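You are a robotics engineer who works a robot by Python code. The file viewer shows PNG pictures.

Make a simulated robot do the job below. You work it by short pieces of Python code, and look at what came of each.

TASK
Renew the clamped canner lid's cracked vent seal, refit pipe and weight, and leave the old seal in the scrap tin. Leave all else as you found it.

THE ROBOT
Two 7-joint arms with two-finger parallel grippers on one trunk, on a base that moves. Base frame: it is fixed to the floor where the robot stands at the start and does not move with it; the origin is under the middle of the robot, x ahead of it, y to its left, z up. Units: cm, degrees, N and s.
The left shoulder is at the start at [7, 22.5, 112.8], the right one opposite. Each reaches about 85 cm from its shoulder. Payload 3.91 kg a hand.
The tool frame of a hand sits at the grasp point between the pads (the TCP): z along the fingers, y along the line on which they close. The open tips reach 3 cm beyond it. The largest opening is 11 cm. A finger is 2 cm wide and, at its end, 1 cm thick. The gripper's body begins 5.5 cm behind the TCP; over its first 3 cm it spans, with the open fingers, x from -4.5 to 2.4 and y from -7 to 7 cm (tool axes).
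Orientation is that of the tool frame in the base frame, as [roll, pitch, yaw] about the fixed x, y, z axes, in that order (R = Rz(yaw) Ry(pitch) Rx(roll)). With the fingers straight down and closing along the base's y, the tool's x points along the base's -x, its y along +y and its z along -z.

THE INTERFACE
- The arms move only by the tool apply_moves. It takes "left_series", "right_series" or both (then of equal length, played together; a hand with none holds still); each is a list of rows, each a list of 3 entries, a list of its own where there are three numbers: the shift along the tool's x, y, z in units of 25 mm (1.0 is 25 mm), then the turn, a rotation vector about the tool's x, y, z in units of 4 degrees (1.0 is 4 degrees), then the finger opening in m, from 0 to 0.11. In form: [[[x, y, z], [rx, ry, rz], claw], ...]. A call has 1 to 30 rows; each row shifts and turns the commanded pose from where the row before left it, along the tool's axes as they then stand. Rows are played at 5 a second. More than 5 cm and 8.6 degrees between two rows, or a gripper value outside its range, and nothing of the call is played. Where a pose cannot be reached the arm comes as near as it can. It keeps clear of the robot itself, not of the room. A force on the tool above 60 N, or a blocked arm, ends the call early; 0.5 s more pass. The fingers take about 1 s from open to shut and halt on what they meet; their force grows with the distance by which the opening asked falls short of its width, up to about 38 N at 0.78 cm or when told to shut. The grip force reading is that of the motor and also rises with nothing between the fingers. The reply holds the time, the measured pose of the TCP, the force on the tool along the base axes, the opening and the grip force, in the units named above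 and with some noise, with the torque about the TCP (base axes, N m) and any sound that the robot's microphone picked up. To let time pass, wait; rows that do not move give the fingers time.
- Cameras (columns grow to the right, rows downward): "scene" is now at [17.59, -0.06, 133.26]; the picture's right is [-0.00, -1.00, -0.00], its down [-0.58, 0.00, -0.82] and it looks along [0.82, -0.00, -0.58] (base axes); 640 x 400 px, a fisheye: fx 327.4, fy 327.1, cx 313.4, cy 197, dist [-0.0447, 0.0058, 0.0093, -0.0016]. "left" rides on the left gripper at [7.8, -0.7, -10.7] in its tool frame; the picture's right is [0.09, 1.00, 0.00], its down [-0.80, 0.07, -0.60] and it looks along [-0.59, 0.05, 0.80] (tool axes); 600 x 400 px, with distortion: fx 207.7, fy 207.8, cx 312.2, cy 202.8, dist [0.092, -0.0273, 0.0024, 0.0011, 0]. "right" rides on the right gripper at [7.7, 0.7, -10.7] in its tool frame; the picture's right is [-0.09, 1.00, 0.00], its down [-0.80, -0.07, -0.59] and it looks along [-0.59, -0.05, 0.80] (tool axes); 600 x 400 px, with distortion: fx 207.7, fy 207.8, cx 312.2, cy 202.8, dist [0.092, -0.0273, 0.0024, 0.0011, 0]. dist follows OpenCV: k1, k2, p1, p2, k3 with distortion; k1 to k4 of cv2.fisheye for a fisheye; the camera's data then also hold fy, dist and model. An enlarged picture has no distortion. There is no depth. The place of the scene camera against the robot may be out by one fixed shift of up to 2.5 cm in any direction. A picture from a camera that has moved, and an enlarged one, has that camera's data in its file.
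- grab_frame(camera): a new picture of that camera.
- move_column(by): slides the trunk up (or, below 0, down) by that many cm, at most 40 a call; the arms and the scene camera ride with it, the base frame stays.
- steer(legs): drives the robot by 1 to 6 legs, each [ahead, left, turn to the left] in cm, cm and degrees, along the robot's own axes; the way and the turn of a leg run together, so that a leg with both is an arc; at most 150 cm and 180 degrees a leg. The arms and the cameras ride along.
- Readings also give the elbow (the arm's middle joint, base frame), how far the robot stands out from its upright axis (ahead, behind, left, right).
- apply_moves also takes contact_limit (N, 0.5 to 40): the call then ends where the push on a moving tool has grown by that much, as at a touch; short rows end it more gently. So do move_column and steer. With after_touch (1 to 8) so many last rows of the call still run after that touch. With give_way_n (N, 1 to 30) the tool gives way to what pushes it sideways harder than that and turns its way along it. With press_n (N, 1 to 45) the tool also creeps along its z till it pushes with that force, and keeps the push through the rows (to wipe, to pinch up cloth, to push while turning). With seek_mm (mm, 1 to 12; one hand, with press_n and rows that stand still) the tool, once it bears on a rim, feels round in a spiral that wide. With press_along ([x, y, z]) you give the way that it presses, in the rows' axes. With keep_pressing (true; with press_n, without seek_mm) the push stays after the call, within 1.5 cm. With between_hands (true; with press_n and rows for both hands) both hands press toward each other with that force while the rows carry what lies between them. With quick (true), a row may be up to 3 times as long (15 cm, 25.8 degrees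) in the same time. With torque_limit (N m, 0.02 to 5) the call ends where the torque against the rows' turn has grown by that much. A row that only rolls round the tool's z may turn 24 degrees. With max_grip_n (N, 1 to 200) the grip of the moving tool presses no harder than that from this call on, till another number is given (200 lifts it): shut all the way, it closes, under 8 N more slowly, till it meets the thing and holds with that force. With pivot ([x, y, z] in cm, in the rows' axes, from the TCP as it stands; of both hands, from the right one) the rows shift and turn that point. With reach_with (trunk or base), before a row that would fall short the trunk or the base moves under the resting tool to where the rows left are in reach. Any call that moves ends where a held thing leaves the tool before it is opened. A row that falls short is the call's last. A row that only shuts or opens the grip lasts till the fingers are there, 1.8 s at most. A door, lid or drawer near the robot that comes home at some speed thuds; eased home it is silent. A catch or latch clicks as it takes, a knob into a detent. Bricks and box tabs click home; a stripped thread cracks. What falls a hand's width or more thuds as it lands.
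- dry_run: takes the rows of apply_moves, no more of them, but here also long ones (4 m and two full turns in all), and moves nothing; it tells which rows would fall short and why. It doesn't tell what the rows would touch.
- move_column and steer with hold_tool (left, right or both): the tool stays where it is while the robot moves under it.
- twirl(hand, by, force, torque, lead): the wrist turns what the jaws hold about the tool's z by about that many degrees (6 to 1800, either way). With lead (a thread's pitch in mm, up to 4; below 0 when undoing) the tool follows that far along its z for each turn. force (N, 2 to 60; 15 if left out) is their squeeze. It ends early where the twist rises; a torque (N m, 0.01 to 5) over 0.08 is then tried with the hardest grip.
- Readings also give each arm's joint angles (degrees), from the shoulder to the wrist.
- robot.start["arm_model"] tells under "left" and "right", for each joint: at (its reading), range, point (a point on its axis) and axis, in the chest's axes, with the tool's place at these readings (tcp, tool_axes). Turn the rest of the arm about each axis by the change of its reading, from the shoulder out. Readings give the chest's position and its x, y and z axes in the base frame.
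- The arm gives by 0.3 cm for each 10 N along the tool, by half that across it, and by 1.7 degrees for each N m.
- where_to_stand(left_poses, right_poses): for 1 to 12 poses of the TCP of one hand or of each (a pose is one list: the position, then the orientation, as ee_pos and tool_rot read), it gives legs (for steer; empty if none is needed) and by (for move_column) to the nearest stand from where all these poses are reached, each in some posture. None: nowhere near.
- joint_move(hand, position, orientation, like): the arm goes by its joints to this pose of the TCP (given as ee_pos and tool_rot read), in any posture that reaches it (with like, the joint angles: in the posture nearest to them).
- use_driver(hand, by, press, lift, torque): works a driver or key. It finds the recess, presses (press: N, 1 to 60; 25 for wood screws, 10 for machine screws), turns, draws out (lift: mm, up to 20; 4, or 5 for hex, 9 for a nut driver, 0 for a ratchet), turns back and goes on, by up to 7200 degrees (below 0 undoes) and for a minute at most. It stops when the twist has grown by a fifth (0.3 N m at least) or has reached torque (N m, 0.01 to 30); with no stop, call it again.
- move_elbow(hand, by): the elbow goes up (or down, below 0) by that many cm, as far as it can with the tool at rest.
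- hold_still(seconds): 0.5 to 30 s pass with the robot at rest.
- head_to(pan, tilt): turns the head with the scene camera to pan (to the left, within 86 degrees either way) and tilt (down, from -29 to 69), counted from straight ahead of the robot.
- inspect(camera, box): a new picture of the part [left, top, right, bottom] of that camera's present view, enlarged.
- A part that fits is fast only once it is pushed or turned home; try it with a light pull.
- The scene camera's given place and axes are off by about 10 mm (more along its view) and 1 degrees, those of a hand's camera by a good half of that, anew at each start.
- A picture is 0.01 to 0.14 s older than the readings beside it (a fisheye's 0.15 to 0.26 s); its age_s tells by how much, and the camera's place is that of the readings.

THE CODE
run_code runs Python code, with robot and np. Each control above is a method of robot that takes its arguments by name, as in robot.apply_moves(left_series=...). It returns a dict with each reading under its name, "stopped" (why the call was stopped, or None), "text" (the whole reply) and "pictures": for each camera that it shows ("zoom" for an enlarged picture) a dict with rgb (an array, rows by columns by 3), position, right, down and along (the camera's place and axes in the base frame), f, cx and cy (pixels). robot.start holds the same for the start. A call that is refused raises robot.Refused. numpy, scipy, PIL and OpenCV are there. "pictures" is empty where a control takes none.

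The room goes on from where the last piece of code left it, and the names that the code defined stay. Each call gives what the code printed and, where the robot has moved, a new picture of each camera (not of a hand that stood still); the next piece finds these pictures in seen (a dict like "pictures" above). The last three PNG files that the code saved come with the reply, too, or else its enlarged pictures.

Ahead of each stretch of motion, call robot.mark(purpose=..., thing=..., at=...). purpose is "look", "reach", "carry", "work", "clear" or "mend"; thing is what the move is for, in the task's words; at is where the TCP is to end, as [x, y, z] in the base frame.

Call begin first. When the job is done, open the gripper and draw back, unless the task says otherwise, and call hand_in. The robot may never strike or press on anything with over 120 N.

Request:
begin()

```text
The code runs in /workdir/runs/start0.
time: 0.0
left_ee_pos: [48.79, 19.47, 108.75]
left_tool_rot: [-180.0, -0.1, -180.0]
left_ft_force: [0.0, -1.1, -0.6]
left_moment: [0.0, -0.02, -0.02]
left_width: 11.01
left_grasp_force: 0.1
left_joint angles: [144.6, 29.6, -127.2, 93.7, -83.8, 44.8, 140.9]
left_elbow: [23.63, 35.89, 134.1]
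right_ee_pos: [44.63, -23.38, 108.08]
right_tool_rot: [180.0, 0.0, -180.0]
right_ft_force: [-0.5, -0.5, -0.4]
right_moment: [-0.01, 0.02, -0.02]
right_width: 11.0
right_grasp_force: 0.1
right_joint angles: [-21.3, 146.3, 38.5, 107.0, -73.0, 48.6, 145.0]
right_elbow: [17.92, -37.89, 136.09]
trunk travel left (down, up): [-62.3, 31.7]
robot x, y, heading: [0.08, 0.04, -0.2]
stands out: [54.0, 26.5, 43.9, 46.0]
chest position: [0.55, -0.08, 112.76]
chest axes: [[1.0, 0.0, -0.0038], [0.0, 1.0, 0.0002], [0.0038, -0.0002, 1.0]]
head pan, tilt: [-0.1, 35.0]
at 0 s; pictures: scene, right, left
```

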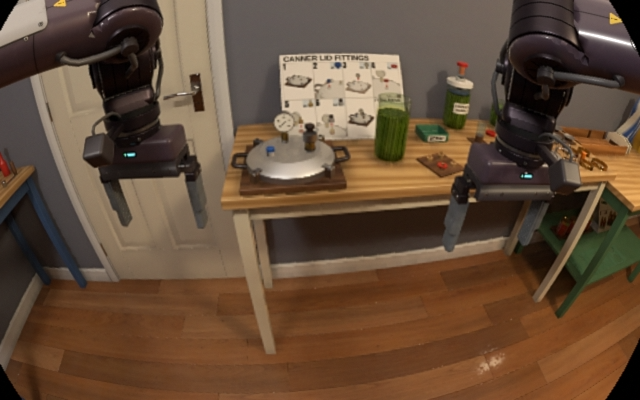

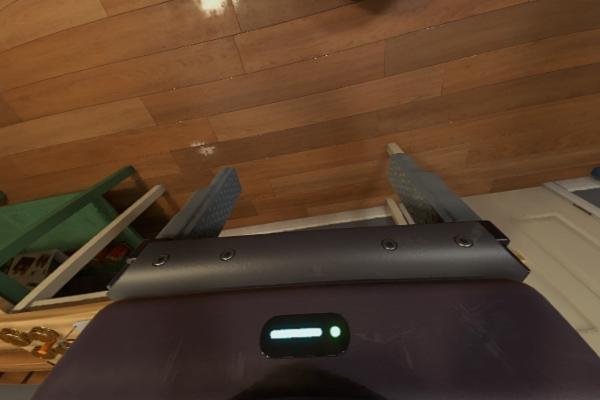

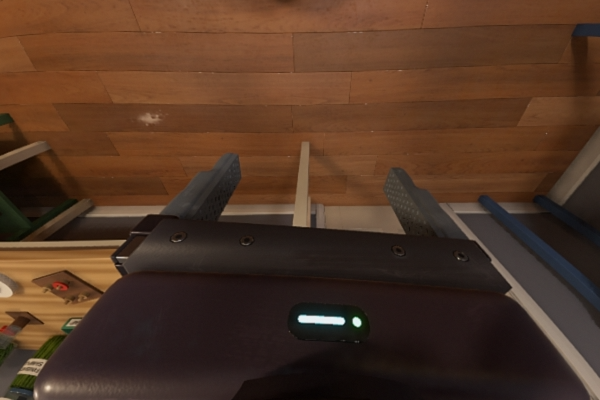

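```python
from PIL import Image
def sv(p,name):
    Image.fromarray(p['rgb']).save(name)
r=robot.inspect(camera='scene',box=[270,45,410,145]); sv(r['pictures']['zoom'],'a.png'); print(r['text'])
r=robot.inspect(camera='scene',box=[225,105,365,200]); sv(r['pictures']['zoom'],'b.png')
r=robot.inspect(camera='scene',box=[390,100,510,190]); sv(r['pictures']['zoom'],'c.png')
print(robot.start.keys()); print(robot.start['arm_model'])
print({k:v for k,v in r['pictures']['zoom'].items() if k!='rgb'})
```

```text
4.07 times; it has an f, cx and cy of its own
dict_keys(['stopped', 'text', 'time', 'left_ee_pos', 'left_tool_rot', 'left_ft_force', 'left_moment', 'left_width', 'left_grasp_force', 'left_joint angles', 'left_elbow', 'right_ee_pos', 'right_tool_rot', 'right_ft_force', 'right_moment', 'right_width', 'right_grasp_force', 'right_joint angles', 'right_elbow', 'trunk travel left (down, up)', 'robot x, y, heading', 'stands out', 'chest position', 'chest axes', 'head pan, tilt', 'pictures', 'arm_model'])
{'left': {'at': [144.65, 29.56, -127.23, 93.68, -83.77, 44.78, 140.86], 'range': [[-66.0, 170.0], [-23.0, 147.0], [-147.0, 147.0], [2.0, 144.0], [-84.0, 84.0], [-115.0, 115.0], [-172.0, 172.0]], 'point': [[6.57, 15.52, 0.04], [6.57, 22.52, 0.04], [11.08, 26.96, 6.44], [23.03, 35.94, 21.32], [43.71, 16.24, 20.68], [47.85, 19.57, 15.38], [47.88, 19.57, 9.88]], 'axis': [[0.0, -1.0, 0.0002], [-0.8178, 0.0001, 0.5755], [-0.5006, -0.4935, -0.7112], [0.4793, 0.5261, -0.7025], [-0.5458, -0.4481, -0.708], [-0.6312, 0.7756, -0.0043], [-0.0067, 0.0001, 1.0]], 'slides': [False, False, False, False, False, False, False], 'tcp': [47.97, 19.57, -3.62], 'tool_axes': [[-1.0, 0.0, -0.0067], [0.0, 1.0, -0.0001], [0.0067, -0.0001, -1.0]]}, 'right': {'at': [-21.3, 146.3, 38.48, 107.0, -73.02, 48.63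, 144.98], 'range': [[-66.0, 170.0], [-23.0, 147.0], [-147.0, 147.0], [2.0, 144.0], [-84.0, 84.0], [-115.0, 115.0], [-172.0, 172.0]], 'point': [[6.57, -15.48, 0.05], [6.57, -22.48, 0.05], [9.27, -27.47, 7.04], [17.26, -38.09, 23.42], [39.13, -20.12, 19.56], [43.77, -23.35, 14.63], [43.81, -23.35, 9.13]], 'axis': [[0.0, -1.0, 0.0002], [-0.9331, 0.0001, 0.3597], [0.2993, -0.5548, 0.7763], [-0.4243, 0.6514, 0.629], [0.5361, -0.3791, 0.7542], [0.574, 0.8188, 0.0036], [0.0067, -0.0003, -1.0]], 'slides': [False, False, False, False, False, False, False], 'tcp': [43.9, -23.35, -4.36], 'tool_axes': [[-1.0, 0.0002, -0.0067], [0.0002, 1.0, -0.0003], [0.0067, -0.0003, -1.0]]}}
{'position': array([ 1.7590e+01, -6.0000e-02,  1.3326e+02]), 'right': array([-2.5e-03, -1.0e+00, -2.0e-04]), 'down': array([-0.5767,  0.0016, -0.8169]), 'along': array([ 0.8169, -0.002 , -0.5767]), 'f': 1307.0, 'cx': -312.6, 'cy': 569.2, 'age_s': 0.222}
at 0 s; pictures: a.png, b.png, c.png
```

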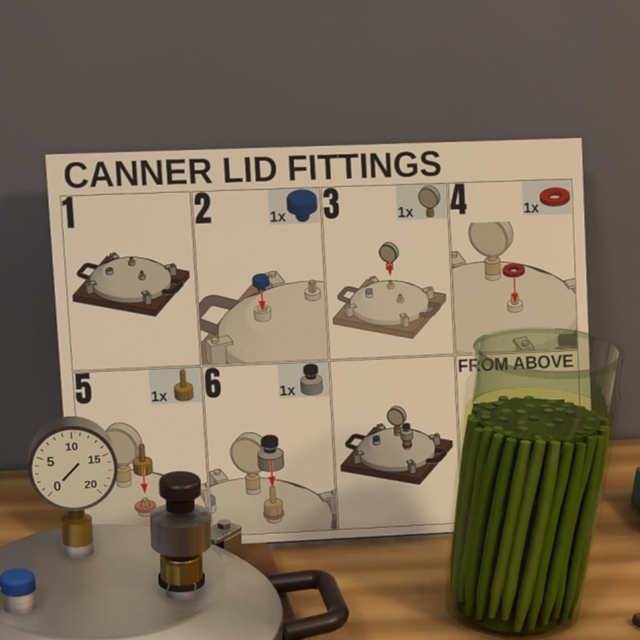

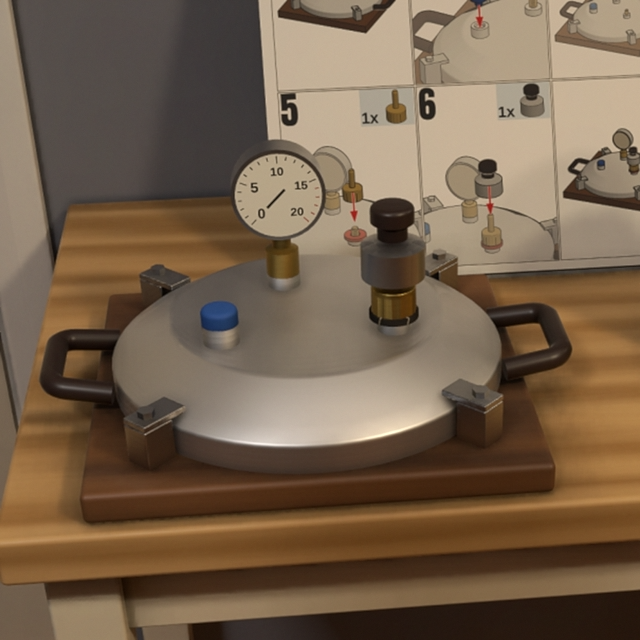

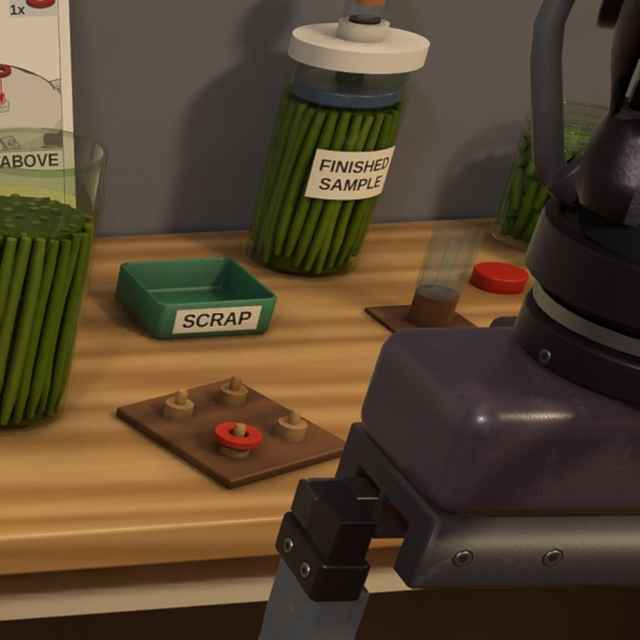

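```python
Z0={}
def zoom(cam,box,name=None):
    r=robot.inspect(camera=cam,box=box); p=r['pictures']['zoom']
    if name: sv(p,name)
    return p
Z0['vent']=zoom('scene',[285,112,335,162],'a.png')
Z0['pegs']=zoom('scene',[412,140,467,185],'b.png')
Z0['card']=zoom('scene',[280,90,350,140],'c.png')
for k,p in Z0.items(): print(k,{k:v for k,v in p.items() if k!='rgb'},p['rgb'].shape)
print({k:v for k,v in robot.start['pictures']['scene'].items() if k!='rgb'})
print({k:v for k,v in robot.start['pictures']['right'].items() if k!='rgb'})
```

```text
vent {'position': array([ 1.7590e+01, -6.0000e-02,  1.3326e+02]), 'right': array([-2.5e-03, -1.0e+00, -2.0e-04]), 'down': array([-0.5767,  0.0016, -0.8169]), 'along': array([ 0.8169, -0.002 , -0.5767]), 'f': 2387.5, 'cx': 345.4, 'cy': 767.8, 'age_s': 0.222} (640, 640, 3)
pegs {'position': array([ 1.7590e+01, -6.0000e-02,  1.3326e+02]), 'right': array([-2.5e-03, -1.0e+00, -2.0e-04]), 'down': array([-0.5767,  0.0016, -0.8169]), 'along': array([ 0.8169, -0.002 , -0.5767]), 'f': 2387.5, 'cx': -672.7, 'cy': 595.6, 'age_s': 0.222} (640, 640, 3)
card {'position': array([ 1.7590e+01, -6.0000e-02,  1.3326e+02]), 'right': array([-2.5e-03, -1.0e+00, -2.0e-04]), 'down': array([-0.5767,  0.0016, -0.8169]), 'along': array([ 0.8169, -0.002 , -0.5767]), 'f': 2387.5, 'cx': 307.6, 'cy': 939.6, 'age_s': 0.222} (640, 640, 3)
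{'position': array([ 1.7590e+01, -6.0000e-02,  1.3326e+02]), 'right': array([-2.5e-03, -1.0e+00, -2.0e-04]), 'down': array([-0.5767,  0.0016, -0.8169]), 'along': array([ 0.8169, -0.002 , -0.5767]), 'f': 327.4, 'cx': 313.4, 'cy': 197.0, 'fy': 327.1, 'dist': array([-0.0447,  0.0058,  0.0093, -0.0016]), 'model': 'fisheye', 'age_s': 0.222}
{'position': array([ 37.03, -22.77, 118.7 ]), 'right': array([8.860e-02, 9.961e-01, 1.000e-04]), 'down': array([ 0.8014, -0.0713,  0.5939]), 'along': array([ 0.5916, -0.0524, -0.8045]), 'f': 207.7, 'cx': 312.2, 'cy': 202.8, 'fy': 207.8, 'dist': array([ 0.092 , -0.0273,  0.0024,  0.0011,  0.    ]), 'model': 'radial', 'age_s': 0.053}
at 0 s; pictures: a.png, b.png, c.png
```

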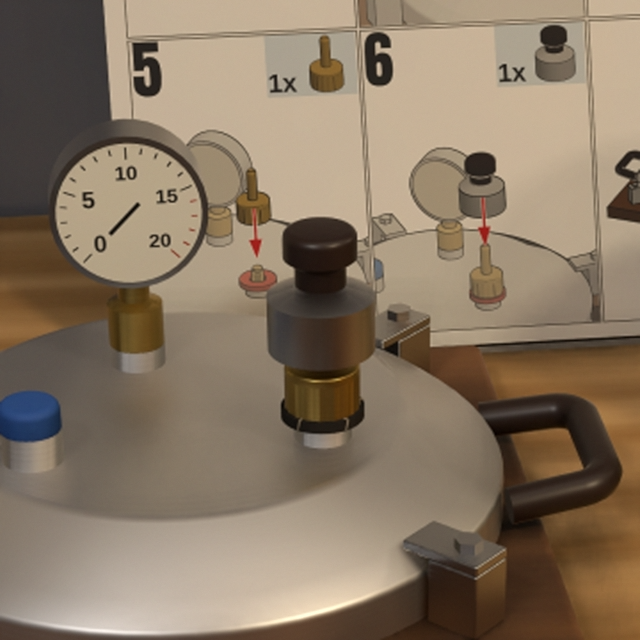

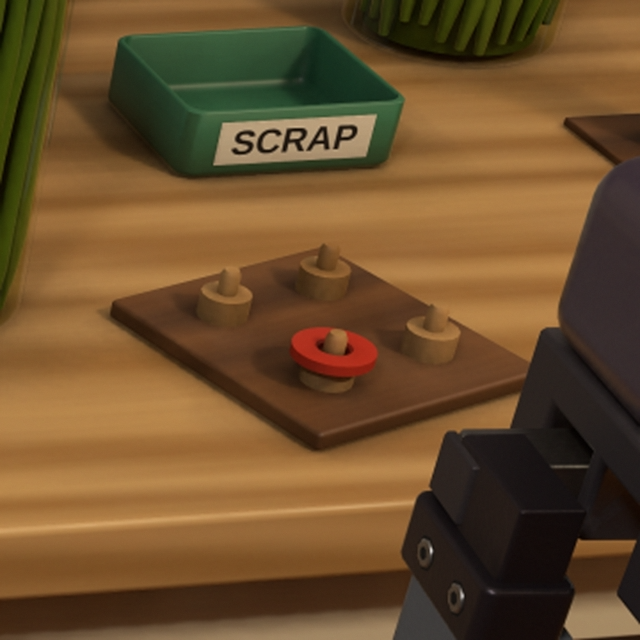

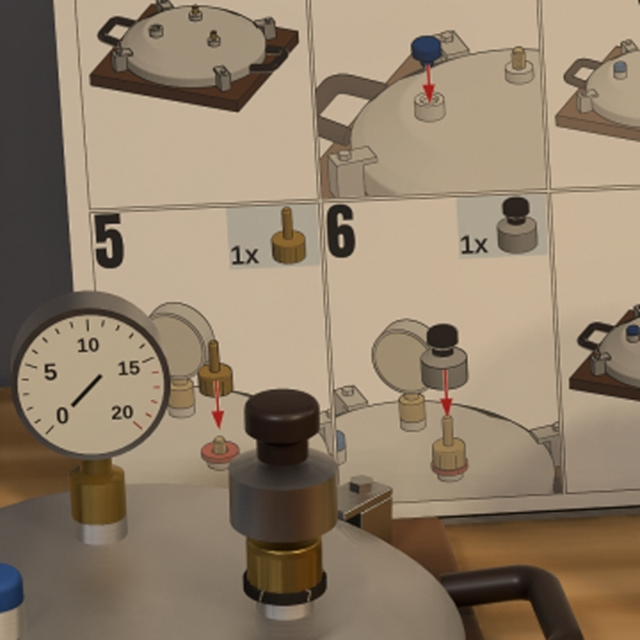

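```python
import cv2
from scipy.spatial.transform import Rotation as Rot
np.set_printoptions(precision=2,suppress=True)
def ray(p,u,v):
    K=np.array([[p['f'],0,p['cx']],[0,p.get('fy',p['f']),p['cy']],[0,0,1.]])
    pt=np.array([[[u,v]]],float)
    if p.get('model')=='fisheye': x,y=cv2.fisheye.undistortPoints(pt,K,np.array(p['dist'],float))[0,0]
    elif p.get('model')=='radial': x,y=cv2.undistortPoints(pt,K,np.array(p['dist'],float))[0,0]
    else: x,y=(u-p['cx'])/p['f'],(v-p['cy'])/p.get('fy',p['f'])
    d=x*np.array(p['right'])+y*np.array(p['down'])+np.array(p['along'])
    return np.array(p['position'],float),d/np.linalg.norm(d)
def onz(p,u,v,z):
    o,d=ray(p,u,v); return o+d*(z-o[2])/d[2]
def tri(rays):
    A=np.zeros((3,3));b=np.zeros(3)
    for o,d in rays:
        M=np.eye(3)-np.outer(d,d);A+=M;b+=M@o
    X=np.linalg.solve(A,b)
    return X,[round(float(np.linalg.norm(np.cross(X-o,d))),2) for o,d in rays]
def proj(p,X):
    X=np.array(X,float)-np.array(p['position'])
    c=np.array([X@p['right'],X@p['down'],X@p['along']])
    K=np.array([[p['f'],0,p['cx']],[0,p.get('fy',p['f']),p['cy']],[0,0,1.]])
    if p.get('model')=='fisheye': return cv2.fisheye.projectPoints(c.reshape(1,1,3),np.zeros(3),np.zeros(3),K,np.array(p['dist'],float))[0][0,0]
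    if p.get('model')=='radial': return cv2.projectPoints(c.reshape(1,1,3),np.zeros(3),np.zeros(3),K,np.array(p['dist'],float))[0][0,0]
    return np.array([p['cx']+p['f']*c[0]/c[2],p['cy']+p.get('fy',p['f'])*c[1]/c[2]])
S0=robot.start['pictures']
print('leg foot',onz(S0['scene'],270,353,0),onz(S0['left'],305,142,0),onz(S0['right'],392,144,0))
print('seal',tri([ray(Z0['pegs'],334,348),ray(S0['left'],60,286)]))
for z in (72,75,78,80,85,90):
    print(z,'corner',onz(S0['scene'],222,203,z),'back',onz(S0['scene'],237,125,z),'front r',onz(S0['scene'],445,190,z),'seal',onz(Z0['pegs'],334,348,z+2),'vent',onz(Z0['vent'],322,412,z+7))
print('wall',onz(S0['scene'],300,275,0),onz(S0['scene'],450,258,0))
Z0['lseal']=zoom('left',[20,255,110,320],'a.png')
```

```text
leg foot [85.54 19.16  0.  ] [85.28 18.32  0.  ] [86.22 19.21 -0.  ]
seal (array([ 94.64, -37.52,  88.9 ]), [0.93, 0.93])
72 corner [101.06  29.51  72.  ] back [166.95  37.77  72.  ] front r [108.58 -47.32  72.  ] seal [123.05 -51.1   74.  ] vent [125.27   0.84  79.  ]
75 corner [96.97 28.06 75.  ] back [159.64  35.92  75.  ] front r [104.12 -45.01  75.  ] seal [117.71 -48.52  77.  ] vent [119.32   0.79  82.  ]
78 corner [92.88 26.61 78.  ] back [152.32  34.07  78.  ] front r [ 99.67 -42.7   78.  ] seal [112.37 -45.93  80.  ] vent [113.36   0.74  85.  ]
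80 corner [90.16 25.65 80.  ] back [147.45  32.83  80.  ] front r [ 96.69 -41.15  80.  ] seal [108.81 -44.21  82.  ] vent [109.39   0.71  87.  ]
85 corner [83.34 23.23 85.  ] back [135.26  29.74  85.  ] front r [ 89.27 -37.29  85.  ] seal [ 99.91 -39.9   87.  ] vent [99.47  0.63 92.  ]
90 corner [76.53 20.82 90.  ] back [123.06  26.65  90.  ] front r [ 81.84 -33.44  90.  ] seal [ 91.01 -35.6   92.  ] vent [89.55  0.54 97.  ]
wall [133.75   6.85   0.  ] [143.02 -81.8    0.  ]
at 0 s; pictures: a.png
```

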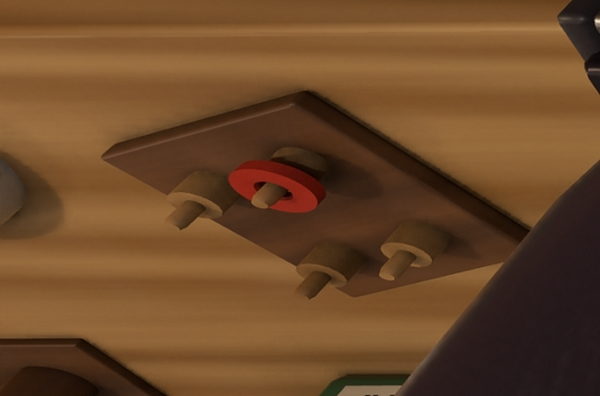

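```python
print('pegtip',tri([ray(Z0['pegs'],337,333),ray(Z0['lseal'],261,202)]))
print('board corner near',tri([ray(Z0['pegs'],318,438),ray(Z0['lseal'],303,95)]))
zt=86.5
Z0['jar']=zoom('scene',[355,80,435,170],'a.png')
Z0['lid']=zoom('scene',[225,105,365,200])
Z0['rh']=zoom('scene',[430,100,600,260],'b.png')
Z0['lh']=zoom('scene',[70,80,230,240],'c.png')
print('jar base',onz(S0['scene'],389,155,zt),onz(S0['scene'],375,153,zt),onz(S0['scene'],404,156,zt))
print('tin',[onz(Z0['pegs'],u,v,zt+2.7) for u,v in [(118,38),(318,27),(404,97),(188,115)]])
print('board',[onz(Z0['lid'],u,v,zt) for u,v in [(85,522),(553,489)]])
print('vent',onz(Z0['vent'],322,412,zt+7))
```

```text
pegtip (array([ 94.75, -37.53,  89.49]), [0.91, 0.91])
board corner near (array([ 91.18, -36.16,  87.06]), [0.98, 0.98])
jar base [106.56 -23.93  86.5 ] [107.73 -19.61  86.5 ] [106.13 -28.78  86.5 ]
tin [array([126.12, -38.14,  89.2 ]), array([127.47, -48.17,  89.2 ]), array([119.14, -49.23,  89.2 ]), array([117.19, -38.83,  89.2 ])]
board [array([84.18, 18.22, 86.5 ]), array([87.5 , -8.88, 86.5 ])]
vent [96.49  0.6  93.5 ]
at 0 s; pictures: a.png, b.png, c.png
```

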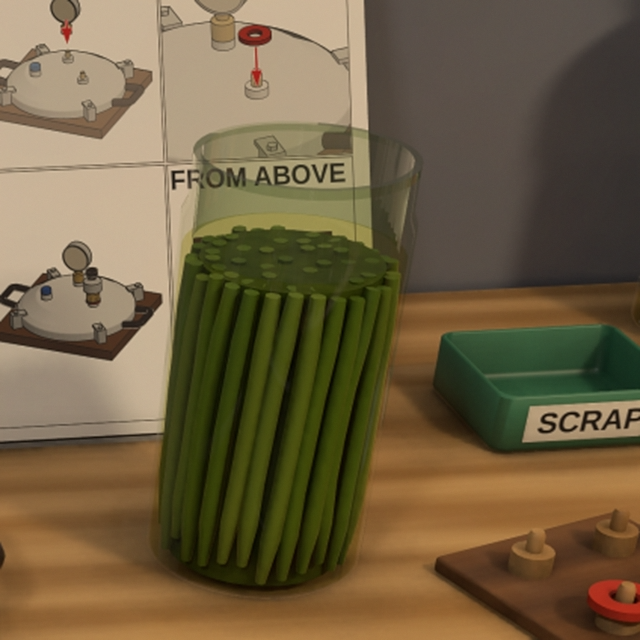

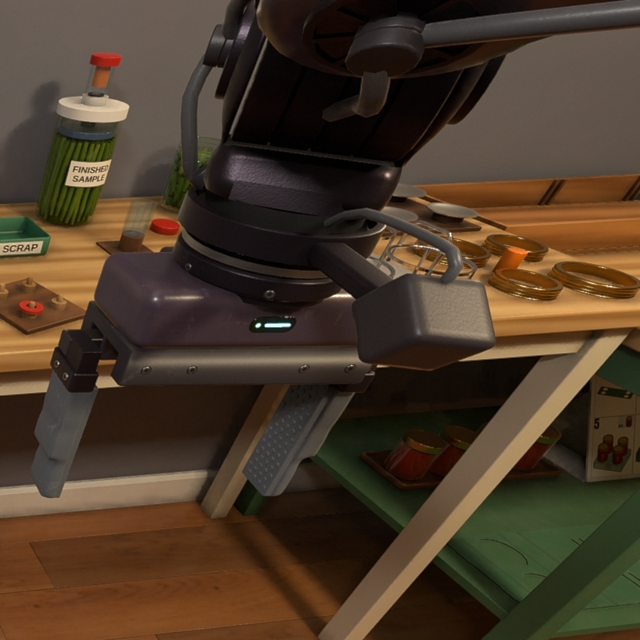

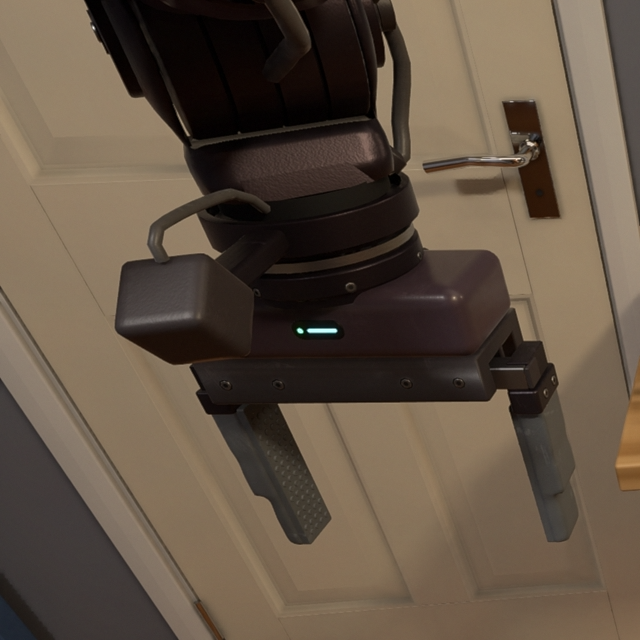

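```python
ori=[180,0,186]
r=robot.where_to_stand(left_poses=[[96,0.6,97]+ori,[96,0.6,108]+ori,[90,22,110]+ori],
  right_poses=[[96,0.6,96]+ori,[96,0.6,110]+ori,[96,-38,91]+ori,[122,-43.5,93]+ori,[92,-17,93]+ori])
print(r['text'])
AM=robot.start['arm_model']
def fk(hand,q):
    m=AM[hand]; R=np.eye(3); t=np.zeros(3); pts=[]
    for i in range(7):
        p=np.array(m['point'][i]); a=np.array(m['axis'][i]); a=a/np.linalg.norm(a)
        pts.append(R@p+t)
        Ri=Rot.from_rotvec(a*np.radians(q[i]-m['at'][i])).as_matrix()
        t=t+R@(p-Ri@p); R=R@Ri
    return R@np.array(m['tcp'])+t, R@np.array(m['tool_axes']).T, np.array(pts)
print(fk('right',AM['right']['at']))
```

```text
legs: [[52.5, -15.0, 0.0], [0.0, 0.0, 15.0]]
by: 0.0
(array([ 43.9 , -23.35,  -4.36]), array([[-1.  ,  0.  ,  0.01],
       [ 0.  ,  1.  , -0.  ],
       [-0.01, -0.  , -1.  ]]), array([[  6.57, -15.48,   0.05],
       [  6.57, -22.48,   0.05],
       [  9.27, -27.47,   7.04],
       [ 17.26, -38.09,  23.42],
       [ 39.13, -20.12,  19.56],
       [ 43.77, -23.35,  14.63],
       [ 43.81, -23.35,   9.13]]))
at 0 s; pictures: scene
```

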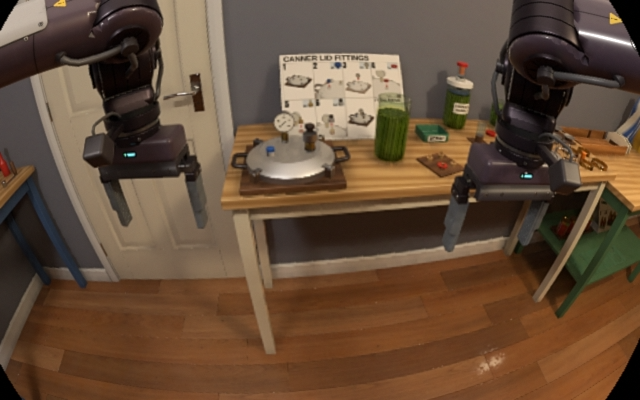

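```python
from scipy.optimize import least_squares
def Rm(rpy): return Rot.from_euler('xyz',rpy,degrees=True).as_matrix()
def ik(hand,P,R,chest,heading,q0=None,w=0.02):
    Rc=Rm([0,0,heading]); Pl=Rc.T@(np.array(P)-np.array(chest)); Rl=Rc.T@R
    rg=np.array(AM[hand]['range']); mid=rg.mean(1); half=(rg[:,1]-rg[:,0])/2
    q0=np.clip(np.array(AM[hand]['at'] if q0 is None else q0),rg[:,0]+.1,rg[:,1]-.1)
    def f(q):
        p,Rq,_=fk(hand,q)
        return np.r_[p-Pl,30*Rot.from_matrix(Rq@Rl.T).as_rotvec(),w*((q-mid)/half)**3]
    s=least_squares(f,q0,bounds=(rg[:,0],rg[:,1]),max_nfev=60)
    return s.x,np.linalg.norm(s.fun[:6]),Rc@fk(hand,s.x)[2][3]+chest
import time
t0=time.time()
for chest,hd in [([52,-15,118],6),([52,-12,124],6)]:
    print(chest,hd)
    for hand,P,o in [('left',[96,0.6,97],[180,0,186]),('left',[96,0.6,97],[180,0,150]),('right',[96,0.6,96],[180,0,186]),('right',[96,0.6,110],[180,0,186]),('right',[96,-38,91],[180,0,186]),('right',[122,-43.5,93],[180,0,186]),('right',[92,-17,93],[180,0,186])]:
        q,e,el=ik(hand,P,Rm(o),np.array(chest),hd); print(hand,P,o,q.round(0),round(e,2),el.round(0))
print(time.time()-t0)
```

```text
[52, -15, 118] 6
left [96, 0.6, 97] [180, 0, 186] [ 122.   27. -120.  106.  -68.   23.  166.] 0.0 [ 79.  22. 132.]
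left [96, 0.6, 97] [180, 0, 150] [ 123.   26. -121.  107.  -67.   24.  131.] 0.0 [ 79.  22. 132.]
right [96, 0.6, 96] [180, 0, 186] [-66. 147.  73. 115. -58.  15. 172.] 16.93 [ 86. -49. 128.]
right [96, 0.6, 110] [180, 0, 186] [-65. 147.  90. 110. -74.  24. 172.] 16.55 [ 86. -49. 129.]
right [96, -38, 91] [180, 0, 186] [-45. 131.  31. 118. -58.  15. 149.] 0.0 [ 79. -57. 131.]
right [122, -43.5, 93] [180, 0, 186] [-66. 147.  39.  62. -58.  33. 122.] 5.35 [ 87. -49. 127.]
right [92, -17, 93] [180, 0, 186] [-66. 147.  67. 118. -68.  14. 172.] 3.9 [ 86. -49. 128.]
[52, -12, 124] 6
left [96, 0.6, 97] [180, 0, 186] [ 110.   23. -117.  103.  -68.   14.  168.] 0.0 [ 82.  24. 133.]
left [96, 0.6, 97] [180, 0, 150] [ 112.   22. -119.  103.  -66.   16.  133.] 0.0 [ 82.  23. 134.]
right [96, 0.6, 96] [180, 0, 186] [-66. 147.  64. 116. -53.  11. 172.] 15.78 [ 86. -46. 134.]
right [96, 0.6, 110] [180, 0, 186] [-66. 147.  84. 112. -71.  20. 172.] 13.99 [ 86. -46. 135.]
right [96, -38, 91] [180, 0, 186] [-53. 129.  26. 115. -51.   8. 144.] 0.0 [ 80. -54. 135.]
right [122, -43.5, 93] [180, 0, 186] [-66. 147.  26.  65. -42.  35. 129.] 6.28 [ 87. -47. 133.]
right [92, -17, 93] [180, 0, 186] [-66. 147.  55. 120. -58.   7. 172.] 3.29 [ 87. -46. 134.]
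0.46885013580322266
at 0 s; pictures: none, as the robot has not moved
```

```python
rng=np.random.default_rng(0)
def ikall(hand,P,R,chest,hd,n=25):
    rg=np.array(AM[hand]['range']); out=[]
    for i in range(n):
        q,e,el=ik(hand,P,R,np.array(chest),hd,q0=rng.uniform(rg[:,0],rg[:,1]),w=0.1)
        if e<0.1 and not any(np.abs(q-o[0]).max()<15 for o in out): out.append((q,el))
    return out
chest,hd=[52,-15,118],6
for hand,P,o in [('left',[96,0.6,97],[180,0,170]),('right',[96,0.6,96],[180,0,186]),('right',[96,0.6,96],[180,0,226]),('right',[96,-38,91],[180,0,186]),('right',[122,-43.5,95],[180,0,186]),('right',[92,-17,93],[180,0,216])]:
    print(hand,P,o)
    for q,el in ikall(hand,P,Rm(o),chest,hd): print('   ',q.round(0),el.round(0))
```

```text
left [96, 0.6, 97] [180, 0, 170]
    [ 122.   27. -120.  106.  -68.   23.  150.] [ 79.  23. 132.]
right [96, 0.6, 96] [180, 0, 186]
    [ 108.   -9. -105.   73.  -78.   23.  172.] [ 88. -27. 127.]
right [96, 0.6, 96] [180, 0, 226]
    [ 115.  -11. -114.   76.  -67.   31.  138.] [ 87. -26. 130.]
right [96, -38, 91] [180, 0, 186]
    [-45. 131.  31. 118. -58.  15. 149.] [ 79. -57. 131.]
    [ 116.   59. -123.  116.  -75.    7.  144.] [ 79. -60. 124.]
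right [122, -43.5, 95] [180, 0, 186]
    [  60.   10.   15.   46.  -28. -109.   10.] [ 88. -40. 105.]
    [  58.   11.    3.   49.    9. -109.  -19.] [ 88. -40. 104.]
    [  62.   12.   -6.   44.   35. -109.  -41.] [ 88. -40. 106.]
right [92, -17, 93] [180, 0, 216]
    [ 116.   22. -116.  115.  -66.   16.  150.] [ 88. -44. 130.]
at 0 s; pictures: none, as the robot has not moved
```

```python
def margin(hand,q):
    rg=np.array(AM[hand]['range']); return np.minimum(q-rg[:,0],rg[:,1]-q).min()
def Rt(yaw,tilt=0):  # fingers down, yaw about z (0 = camera toward -x), tilt swings fingertips forward
    return Rm([0,0,yaw])@Rm([0,-tilt,0])@Rm([180,0,180])
t0=time.time();res=[]
for y in (-15,-5,5,15):
  for hd in (0,15,30,45):
    for z in (104,113):
        x=55-0.1*y; ch=np.array([x,y,z]); row=[]
        for hand,P,R in [('left',[96,0.6,97],Rt(hd-40)),('right',[96,0.6,96],Rt(hd+35)),('right',[96,0.6,108],Rt(hd+35)),('right',[96,-38,91],Rt(hd)),('right',[121,-43.5,93],Rt(-15,35))]:
            q,e,el=ik(hand,P,R,ch,hd,w=0.1); row.append(round(margin(hand,q)) if e<0.1 else -round(e,1))
        print(x,y,hd,z,row)
print(time.time()-t0)
```

```text
56.5 -15 0 104 [10, np.float64(-18.6), np.float64(-19.4), 11, 6]
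56.5 -15 0 113 [13, np.float64(-18.7), np.float64(-18.7), 13, 6]
56.5 -15 15 104 [16, np.float64(-11.3), np.float64(-12.9), 9, 19]
56.5 -15 15 113 [18, np.float64(-11.0), np.float64(-11.6), 8, 19]
56.5 -15 30 104 [18, np.float64(-3.7), np.float64(-6.4), 1, 21]
56.5 -15 30 113 [19, np.float64(-3.0), np.float64(-4.2), 0, 25]
56.5 -15 45 104 [3, 3, np.float64(-1.7), np.float64(-3.0), 13]
56.5 -15 45 113 [4, 5, 1, np.float64(-0.7), 17]
55.5 -5 0 104 [16, np.float64(-11.5), np.float64(-12.9), 14, 13]
55.5 -5 0 113 [18, np.float64(-11.3), np.float64(-11.7), 20, 10]
55.5 -5 15 104 [18, np.float64(-4.1), np.float64(-6.5), 14, 25]
55.5 -5 15 113 [19, np.float64(-3.5), np.float64(-4.5), 16, 33]
55.5 -5 30 104 [8, 2, np.float64(-1.7), 2, 25]
55.5 -5 30 113 [8, 4, 0, 10, 31]
55.5 -5 45 104 [np.float64(-2.8), 10, 0, np.float64(-6.1), 10]
55.5 -5 45 113 [np.float64(-3.4), 5, 10, np.float64(-3.1), 12]
54.5 5 0 104 [18, np.float64(-4.7), np.float64(-7.2), 14, 16]
54.5 5 0 113 [19, np.float64(-4.2), np.float64(-5.2), 22, 10]
54.5 5 15 104 [8, 1, np.float64(-2.1), 12, 29]
54.5 5 15 113 [8, 3, 0, 21, 35]
54.5 5 30 104 [np.float64(-2.9), 12, 0, 0, 28]
54.5 5 30 113 [np.float64(-3.4), 7, 9, 7, 33]
54.5 5 45 104 [np.float64(-8.1), 2, np.float64(-1.4), np.float64(-5.3), 12]
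54.5 5 45 113 [np.float64(-9.2), np.float64(-1.0), 5, np.float64(-3.0), 13]
53.5 15 0 104 [5, 0, np.float64(-3.5), 13, 11]
53.5 15 0 113 [7, 0, np.float64(-0.2), 22, 3]
53.5 15 15 104 [np.float64(-3.9), 9, np.float64(-0.5), 13, 34]
53.5 15 15 113 [np.float64(-4.0), 15, 7, 21, 35]
53.5 15 30 104 [np.float64(-9.2), 9, np.float64(-1.0), 4, 32]
53.5 15 30 113 [np.float64(-10.1), 4, 8, 11, 38]
53.5 15 45 104 [np.float64(-14.7), 2, np.float64(-6.1), np.float64(-1.3), 20]
53.5 15 45 113 [np.float64(-16.0), np.float64(-0.9), np.float64(-0.1), 5, 22]
5.175231695175171
at 0 s; pictures: none, as the robot has not moved
```

```python
qn=[125,30,-120,105,-65,25,140]
for y in (-20,-12,-5):
  for hd in (6,15,25):
    for z in (108,116):
        x=55-0.1*y; ch=np.array([x,y,z]); row=[]
        for hand,P,R in [('left',[96,0.6,97],Rt(hd-40)),('left',[94,20,110],Rt(hd-40)),('right',[96,0.6,96],Rt(hd+25)),('right',[96,0.6,108],Rt(hd+25)),('right',[96,-38,91],Rt(hd)),('right',[121,-43.5,93],Rt(-5,35))]:
            q,e,el=ik(hand,P,R,ch,hd,q0=qn,w=0.1); row.append(round(margin(hand,q)) if e<0.1 else float(-round(e,1)))
        print(x,y,hd,z,row)
print('flipped')
for x,y,hd,z in [(55,0,24,113),(55,2,22,116),(58,2,22,116),(52,2,22,116),(55,2,22,120),(50,4,18,116),(57,0,28,118)]:
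    ch=np.array([x,y,z]); print(x,y,hd,z)
    for hand,P,R in [('left',[96,0.6,97],Rt(hd-40)),('right',[96,0.6,96],Rt(hd+25)),('right',[96,0.6,106],Rt(hd+25)),('right',[96,-38,91],Rt(hd-20)),('right',[121,-43.5,93],Rt(-15,35))]:
        q,e,el=ik(hand,P,R,ch,hd,w=0.1); print('   ',hand,q.round(0),round(e,1),el.round(0))
```

```text
57.0 -20 6 108 [12, -6.0, 4, 0, 7, 14]
57.0 -20 6 116 [14, -3.0, 4, 3, 10, 22]
57.0 -20 15 108 [16, -0.8, 16, 11, 0, 10]
57.0 -20 15 116 [17, 4, 15, 15, 2, 20]
57.0 -20 25 108 [18, 0, 17, 15, -4.8, 3]
57.0 -20 25 116 [19, 10, 17, 16, -2.9, 19]
56.2 -12 6 108 [16, -0.4, 13, 15, 0, 16]
56.2 -12 6 116 [18, 2, 11, 15, 2, 24]
56.2 -12 15 108 [18, 4, 16, 15, -4.8, 11]
56.2 -12 15 116 [19, 9, 14, 16, -2.0, 22]
56.2 -12 25 108 [18, 9, 16, 13, -12.3, 13]
56.2 -12 25 116 [19, 14, 18, 15, -9.0, 28]
55.5 -5 6 108 [18, 3, 15, 14, -2.6, 17]
55.5 -5 6 116 [19, 7, 13, 16, 0, 28]
55.5 -5 15 108 [18, 10, 16, 13, -10.1, 13]
55.5 -5 15 116 [19, 12, 17, 15, -6.0, 27]
55.5 -5 25 108 [14, 14, 14, 10, -18.0, 17]
55.5 -5 25 116 [13, 16, 16, 12, 13, 35]
flipped
55 0 24 113
    left [ 127.  -17. -107.   81.  -67.   39.  151.] 0.0 [ 77.  23. 129.]
    right [-39. 142.  51. 127. -64.  29. 147.] 0.0 [ 92. -27. 131.]
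    right [-23. 144.  51. 122. -69.  46. 142.] 0.0 [ 87. -28. 136.]
    right [ 38. 132. -57. 125. -63.  20. 118.] 0.0 [ 70. -44. 129.]
    right [ 40. 106. -50.  94. -51.  -8. 123.] 0.0 [ 79. -46. 119.]
55 2 22 116
    left [ 122.  -18. -107.   81.  -67.   34.  151.] 0.0 [ 79.  24. 130.]
    right [-43. 141.  50. 128. -63.  23. 147.] 0.0 [ 92. -26. 133.]
    right [-27. 142.  51. 125. -67.  41. 143.] 0.0 [ 87. -28. 138.]
    right [ 34. 128. -59. 121. -59.  17. 117.] 0.0 [ 71. -43. 131.]
    right [ 32. 103. -47.  90. -46.  -7. 121.] 0.0 [ 79. -44. 121.]
58 2 22 116
    left [ 122.  -15. -105.   89.  -67.   32.  156.] 0.0 [ 82.  25. 131.]
    right [-42. 141.  52. 133. -63.  23. 152.] 0.0 [ 95. -27. 133.]
    right [-25. 141.  54. 130. -67.  42. 149.] 0.0 [ 90. -28. 138.]
    right [ 41. 132. -65. 126. -60.  15. 116.] 0.0 [ 71. -43. 131.]
    right [ 46. 107. -61.  97. -45.  -8. 122.] 0.0 [ 79. -45. 122.]
52 2 22 116
    left [ 121.  -22. -111.   72.  -67.   37.  146.] 0.0 [ 76.  22. 129.]
    right [-44. 141.  48. 122. -63.  24. 141.] 0.0 [ 90. -26. 133.]
    right [-29. 144.  48. 119. -68.  41. 138.] 0.0 [ 85. -27. 137.]
    right [ 26. 125. -52. 116. -58.  19. 118.] 0.0 [ 71. -42. 131.]
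    right [ 17.  97. -28.  82. -49.  -8. 117.] 0.0 [ 78. -44. 119.]
55 2 22 120
    left [ 115.  -19. -108.   80.  -68.   28.  150.] 0.0 [ 81.  24. 131.]
    right [-49. 141.  48. 127. -61.  17. 146.] 0.0 [ 94. -25. 135.]
    right [-33. 141.  51. 127. -66.  34. 145.] 0.0 [ 89. -27. 140.]
    right [ 33. 123. -64. 120. -54.  12. 117.] 0.0 [ 72. -43. 133.]
    right [ 26. 101. -48.  89. -39.  -8. 122.] 0.0 [ 80. -44. 125.]
50 4 18 116
    left [ 120.  -23. -113.   67.  -67.   39.  142.] 0.0 [ 76.  22. 129.]
    right [-46. 144.  49. 117. -64.  25. 139.] 0.0 [ 86. -25. 132.]
    right [-32. 146.  49. 114. -69.  40. 135.] 0.0 [ 82. -26. 137.]
    right [ 11. 121. -38. 109. -57.  22. 121.] 0.0 [ 70. -41. 131.]
    right [-36. 108.  13.  73. -40.   2. 124.] 0.0 [ 79. -40. 123.]
57 0 28 118
    left [ 119.  -20. -105.   83.  -68.   30.  155.] 0.0 [ 79.  24. 131.]
    right [-42. 138.  47. 134. -61.  19. 148.] 0.0 [ 97. -26. 134.]
    right [-25. 138.  49. 132. -66.  39. 146.] 0.0 [ 92. -28. 139.]
    right [ 46. 135. -76. 127. -57.  12. 110.] 0.0 [ 72. -43. 132.]
    right [ 61. 112. -78.  98. -43. -11. 121.] 0.0 [ 80. -46. 123.]
at 0 s; pictures: none, as the robot has not moved
```

```python
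ST=dict(robot.start)
def pose(hand,st=None):
    st=st or ST
    return np.array(st[hand+'_ee_pos'],float),Rm(st[hand+'_tool_rot'])
def row(P0,R0,P1,R1,w):
    return [list(map(float,R0.T@(np.array(P1)-P0)/2.5)),list(map(float,np.degrees(Rot.from_matrix(R0.T@R1).as_rotvec())/4)),float(w/100)]
def dry(hand,wps,stand=None):
    P,R=pose(hand); rows=[]
    for P1,R1 in wps:
        P1=np.array(P1,float)
        if stand is not None:
            Rc=Rm([0,0,stand[2]]); P1=Rc.T@(P1-np.array([stand[0],stand[1],stand[3]])); R1=Rc.T@R1
        rows.append(row(P,R,P1,R1,5)); P,R=P1,R1
    return robot.dry_run(**{hand+'_series':rows})['text']
for stand in [(56,0,24,4),(57,2,23,4),(56,-3,27,4)]:
    hd=stand[2]; print(stand)
    print(' R',dry('right',[([96,0.6,102],Rt(hd+20)),([96,0.6,108],Rt(hd+20)),([93,-18,93],Rt(hd+10)),([96,0.6,102],Rt(hd+25)),([96,0.6,96],Rt(hd+25)),([96,0.6,104],Rt(hd+25)),([96,-38,108],Rt(0)),([121,-43.5,93],Rt(-15,20)),([96,-38,91],Rt(hd-20)),([96,0.6,96],Rt(hd+25))],stand))
    print(' L',dry('left',[([96,0.6,107],Rt(hd-50)),([96,0.6,97],Rt(hd-50)),([96,0.6,97],Rt(hd-140))],stand))
```

```text
(56, 0, 24, 4)
 R right hand would fall short: row 3, 4 (row 3: joint 4, 5 at its end (1 is at the shoulder); short by 8.3 cm and 3.0 degrees; another posture of the arm reaches the last pose; with reach_with the robot looks for a place from which the rows are in reach)
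 L left hand would fall short: row 1 (row 1: the arm would meet the robot's body; short by 1.0 cm and 1.0 degrees; another posture of the arm reaches the last pose; with reach_with the robot looks for a place from which the rows are in reach)
(57, 2, 23, 4)
 R right hand would fall short: row 3, 4 (row 3: joint 4, 5 at its end (1 is at the shoulder); short by 11.6 cm and 5.0 degrees; another posture of the arm reaches the last pose; with reach_with the robot looks for a place from which the rows are in reach)
 L left hand would fall short: row 1 (row 1: the arm would meet the robot's body; short by 1.1 cm and 2.0 degrees; another posture of the arm reaches the last pose; with reach_with the robot looks for a place from which the rows are in reach)
(56, -3, 27, 4)
 R right hand would fall short: row 3, 4 (row 3: joint 4, 5 at its end (1 is at the shoulder); short by 9.1 cm and 4.0 degrees; another posture of the arm reaches the last pose; with reach_with the robot looks for a place from which the rows are in reach)
 L every row is in reach
at 0 s; pictures: scene
```

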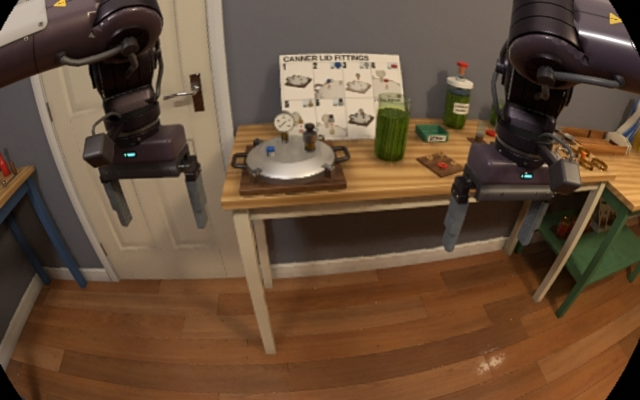

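```python
Mi=np.diag([1,-1,1.])
def dry(hand,wps,stand=None,mirror=False):
    P,R=pose(hand); rows=[]
    for P1,R1 in wps:
        P1=np.array(P1,float)
        if stand is not None:
            Rc=Rm([0,0,stand[2]]); P1=Rc.T@(P1-np.array([stand[0],stand[1],stand[3]])); R1=Rc.T@R1
        if mirror: P1=Mi@P1; R1=Mi@R1@Mi
        rows.append(row(P,R,P1,R1,5)); P,R=P1,R1
    return robot.dry_run(**{hand+'_series':rows})['text'][:125]
def RW(hd): return [([96,0.6,108],Rt(hd+20)),([96,0.6,102],Rt(hd+20)),([96,0.6,108],Rt(hd+20)),([96,-17,95],Rt(hd+10)),([96,0.6,102],Rt(hd+25)),([96,0.6,96],Rt(hd+25)),([96,0.6,104],Rt(hd+25)),([96,-38,110],Rt(0)),([121,-43.5,93],Rt(-15,20)),([96,-38,100],Rt(hd-10)),([96,-38,91],Rt(hd-10)),([96,-38,110],Rt(hd-10)),([96,0.6,108],Rt(hd+25)),([96,0.6,96],Rt(hd+25))]
def LW(hd): return [([96,0.6,105],Rt(hd-50)),([96,0.6,97],Rt(hd-50)),([96,0.6,97],Rt(hd-140))]
t0=time.time()
for stand in [(52,-4,28,4),(50,-8,32,4),(48,-8,30,4),(53,-10,36,4),(55,-20,14,4),(54,-16,10,4),(54,-20,14,8),(52,-16,10,8)]:
    hd=stand[2]; print(stand)
    if hd>20: print(' R',dry('right',RW(hd),stand))
    else: print(' Rn',dry('left',RW(hd),stand,True))
    print(' L',dry('left',LW(hd),stand))
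print(time.time()-t0)
```

```text
(52, -4, 28, 4)
 R every row is in reach
 L left hand would fall short: row 1, 2, 3 (row 1: the arm would meet the robot's body; short by 3.1 cm and 4.0 degrees; the las
(50, -8, 32, 4)
 R every row is in reach
 L left hand would fall short: row 1, 2, 3 (row 1: the arm would meet the other arm; short by 5.6 cm and 7.0 degrees; no clear p
(48, -8, 30, 4)
 R every row is in reach
 L left hand would fall short: row 1, 2, 3 (row 1: the arm would meet the robot's body; short by 4.4 cm and 6.0 degrees; no clea
(53, -10, 36, 4)
 R right hand would fall short: row 8, 12 (row 8: joint 2, 5 at its end (1 is at the shoulder); short by 2.3 cm and 4.0 degrees;
 L left hand would fall short: row 1, 2, 3 (row 1: the arm would meet the robot's body; short by 3.1 cm and 4.0 degrees; the las
(55, -20, 14, 4)
 Rn left hand would fall short: row 8 (row 8: joint 1, 5 at its end (1 is at the shoulder); short by 0.4 cm and 0.0 degrees; anot
 L every row is in reach
(54, -16, 10, 4)
 Rn every row is in reach
 L every row is in reach
(54, -20, 14, 8)
 Rn every row is in reach
 L every row is in reach
(52, -16, 10, 8)
 Rn every row is in reach
 L every row is in reach
8.984630584716797
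at 0 s; pictures: scene
```

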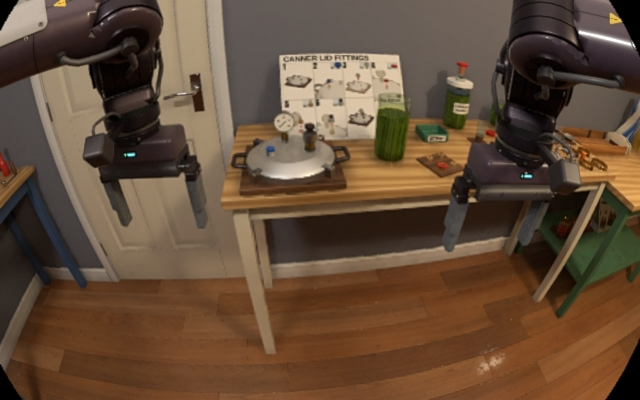

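```python
t0=time.time()
for stand in [(55,-3,26,4),(54,-3,24,4),(53,-2,22,4),(54,-6,26,4),(52,0,18,4),(53,-4,21,4),(54,-6,23,4),(54,-3,24,8),(54,-6,23,8),(54,-9,24,8)]:
    hd=stand[2]; print(stand)
    print(' R',dry('right',RW(hd),stand))
    print(' L',dry('left',LW(hd),stand))
print(time.time()-t0)
```

```text
(55, -3, 26, 4)
 R every row is in reach
 L every row is in reach
(54, -3, 24, 4)
 R every row is in reach
 L every row is in reach
(53, -2, 22, 4)
 R every row is in reach
 L left hand would fall short: row 2, 3 (row 2: the arm would meet the other arm; short by 7.3 cm and 0.0 degrees; the last pose
(54, -6, 26, 4)
 R every row is in reach
 L every row is in reach
(52, 0, 18, 4)
 R every row is in reach
 L left hand would fall short: row 2, 3 (row 2: the arm would meet the other arm; short by 7.8 cm and 0.0 degrees; the last pose
(53, -4, 21, 4)
 R right hand would fall short: row 1, 3, 13 (row 1: joint 2, 5 at its end (1 is at the shoulder); short by 1.3 cm and 2.0 degre
 L every row is in reach
(54, -6, 23, 4)
 R right hand would fall short: row 1, 2, 3, 7, 13 (row 1: joint 2, 5 at its end (1 is at the shoulder); short by 2.4 cm and 3.0
 L every row is in reach
(54, -3, 24, 8)
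 R every row is in reach
 L every row is in reach
(54, -6, 23, 8)
 R right hand would fall short: row 1, 3, 6, 14 (row 1: joint 2, 5 at its end (1 is at the shoulder); short by 0.7 cm and 1.0 de
 L every row is in reach
(54, -9, 24, 8)
 R right hand would fall short: row 1, 2, 3, 5, 6, 7, 13, 14 (row 1: joint 2, 5 at its end (1 is at the shoulder); short by 4.2 
 L every row is in reach
7.891841411590576
at 0 s; pictures: scene
```

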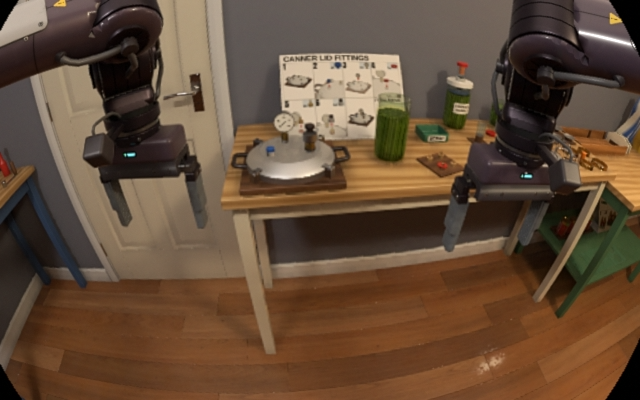

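```python
def upd(r):
    for k,v in r.items():
        if k not in('pictures',): ST[k]=v
    return r
robot.mark(purpose='reach',thing='weight on the canner lid',at=[104.8,-5.8,113])
r=upd(robot.move_column(by=5)); print(r['stopped'])
r=upd(robot.steer(legs=[[52.8,-15.3,25.2]])); print(r['text'])
r=upd(robot.head_to(pan=-28,tilt=50)); print(r['text'])
```

```text
None
time: 5.4
left_ee_pos: [92.01, 35.32, 113.83]
left_tool_rot: [180.0, 0.0, -155.0]
left_ft_force: [0.2, -0.6, 0.6]
left_moment: [-0.03, 0.01, -0.03]
left_width: 11.01
left_grasp_force: 0.1
left_joint angles: [144.8, 29.6, -127.3, 93.8, -83.7, 44.8, 140.9]
left_elbow: [62.36, 39.62, 138.64]
right_ee_pos: [106.42, -5.37, 113.13]
right_tool_rot: [179.9, 0.0, -155.0]
right_ft_force: [0.5, 0.3, -0.1]
right_moment: [-0.01, 0.03, 0.01]
right_width: 11.0
right_grasp_force: 0.1
right_joint angles: [-21.3, 146.3, 38.5, 107.0, -73.1, 48.7, 144.9]
right_elbow: [88.59, -30.33, 141.21]
trunk travel left (down, up): [-67.3, 26.7]
robot x, y, heading: [55.95, -2.87, 25.0]
stands out: [53.9, 26.5, 43.9, 46.0]
chest position: [56.5, -2.92, 117.73]
chest axes: [[0.9065, 0.4222, -0.003], [-0.4222, 0.9065, 0.0], [0.0027, 0.0012, 1.0]]
head pan, tilt: [-0.1, 35.0]
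time: 6.7
left_ee_pos: [92.11, 35.33, 113.64]
left_tool_rot: [180.0, -0.1, -155.0]
left_ft_force: [0.0, -0.8, 0.0]
left_moment: [-0.02, 0.0, 0.03]
left_width: 11.01
left_grasp_force: 0.0
left_joint angles: [144.7, 29.5, -127.3, 93.7, -83.7, 44.9, 140.9]
left_elbow: [62.43, 39.49, 139.16]
right_ee_pos: [106.48, -5.27, 113.05]
right_tool_rot: [179.9, -0.1, -155.0]
right_ft_force: [-0.5, 1.3, -0.2]
right_moment: [-0.03, 0.01, -0.01]
right_width: 11.0
right_grasp_force: 0.0
right_joint angles: [-21.4, 146.3, 38.5, 106.9, -73.1, 48.7, 144.9]
right_elbow: [88.28, -30.07, 141.0]
trunk travel left (down, up): [-67.3, 26.7]
robot x, y, heading: [55.96, -2.88, 25.0]
stands out: [54.1, 26.5, 43.9, 46.0]
chest position: [56.46, -2.74, 117.9]
chest axes: [[0.9065, 0.4222, -0.0038], [-0.4222, 0.9065, 0.0002], [0.0035, 0.0014, 1.0]]
head pan, tilt: [-28.1, 50.0]
at 7 s; pictures: scene, right, left
```

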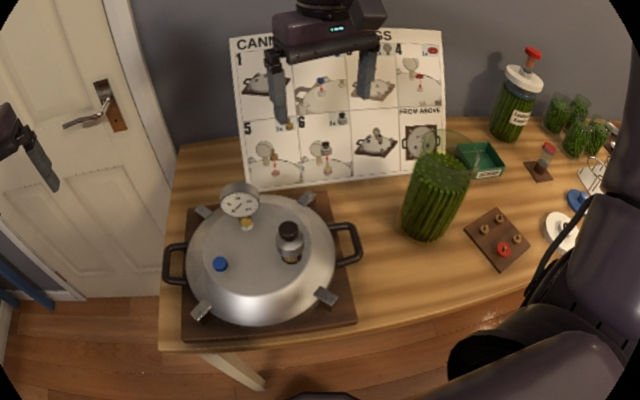

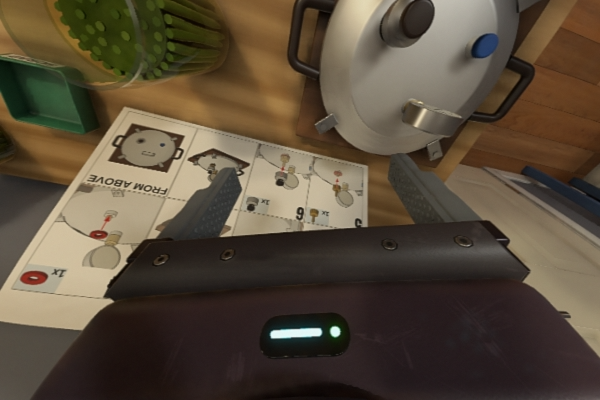

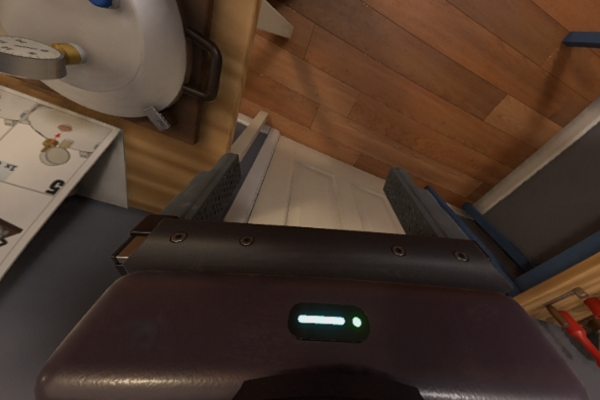

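```python
S1=dict(seen); Z1={}
Z1['vent']=zoom('scene',[262,213,318,269],'a.png')
Z1['rvent']=zoom('right',[370,0,450,60],'b.png')
Z1['pegs']=zoom('scene',[460,203,535,278],'c.png')
for k,p in Z1.items(): print(k,{k:v for k,v in p.items() if k!='rgb'},p['rgb'].shape)
```

```text
vent {'position': array([ 71.36,  -1.25, 135.33]), 'right': array([-0.05, -1.  ,  0.  ]), 'down': array([-0.77,  0.04, -0.64]), 'along': array([ 0.64, -0.04, -0.77]), 'f': 2387.5, 'cx': 495.3, 'cy': -9.2, 'age_s': 0.226} (640, 640, 3)
rvent {'position': array([ 99.3 ,  -7.84, 123.82]), 'right': array([-0.34,  0.94,  0.  ]), 'down': array([0.76, 0.27, 0.59]), 'along': array([ 0.56,  0.2 , -0.81]), 'f': 1456.0, 'cx': -347.9, 'cy': 1346.2, 'age_s': 0.025} (396, 600, 3)
pegs {'position': array([ 71.36,  -1.25, 135.33]), 'right': array([-0.05, -1.  ,  0.  ]), 'down': array([-0.77,  0.04, -0.64]), 'along': array([ 0.64, -0.04, -0.77]), 'f': 1749.1, 'cx': -848.8, 'cy': 30.3, 'age_s': 0.226} (640, 640, 3)
at 7 s; pictures: a.png, b.png, c.png
```

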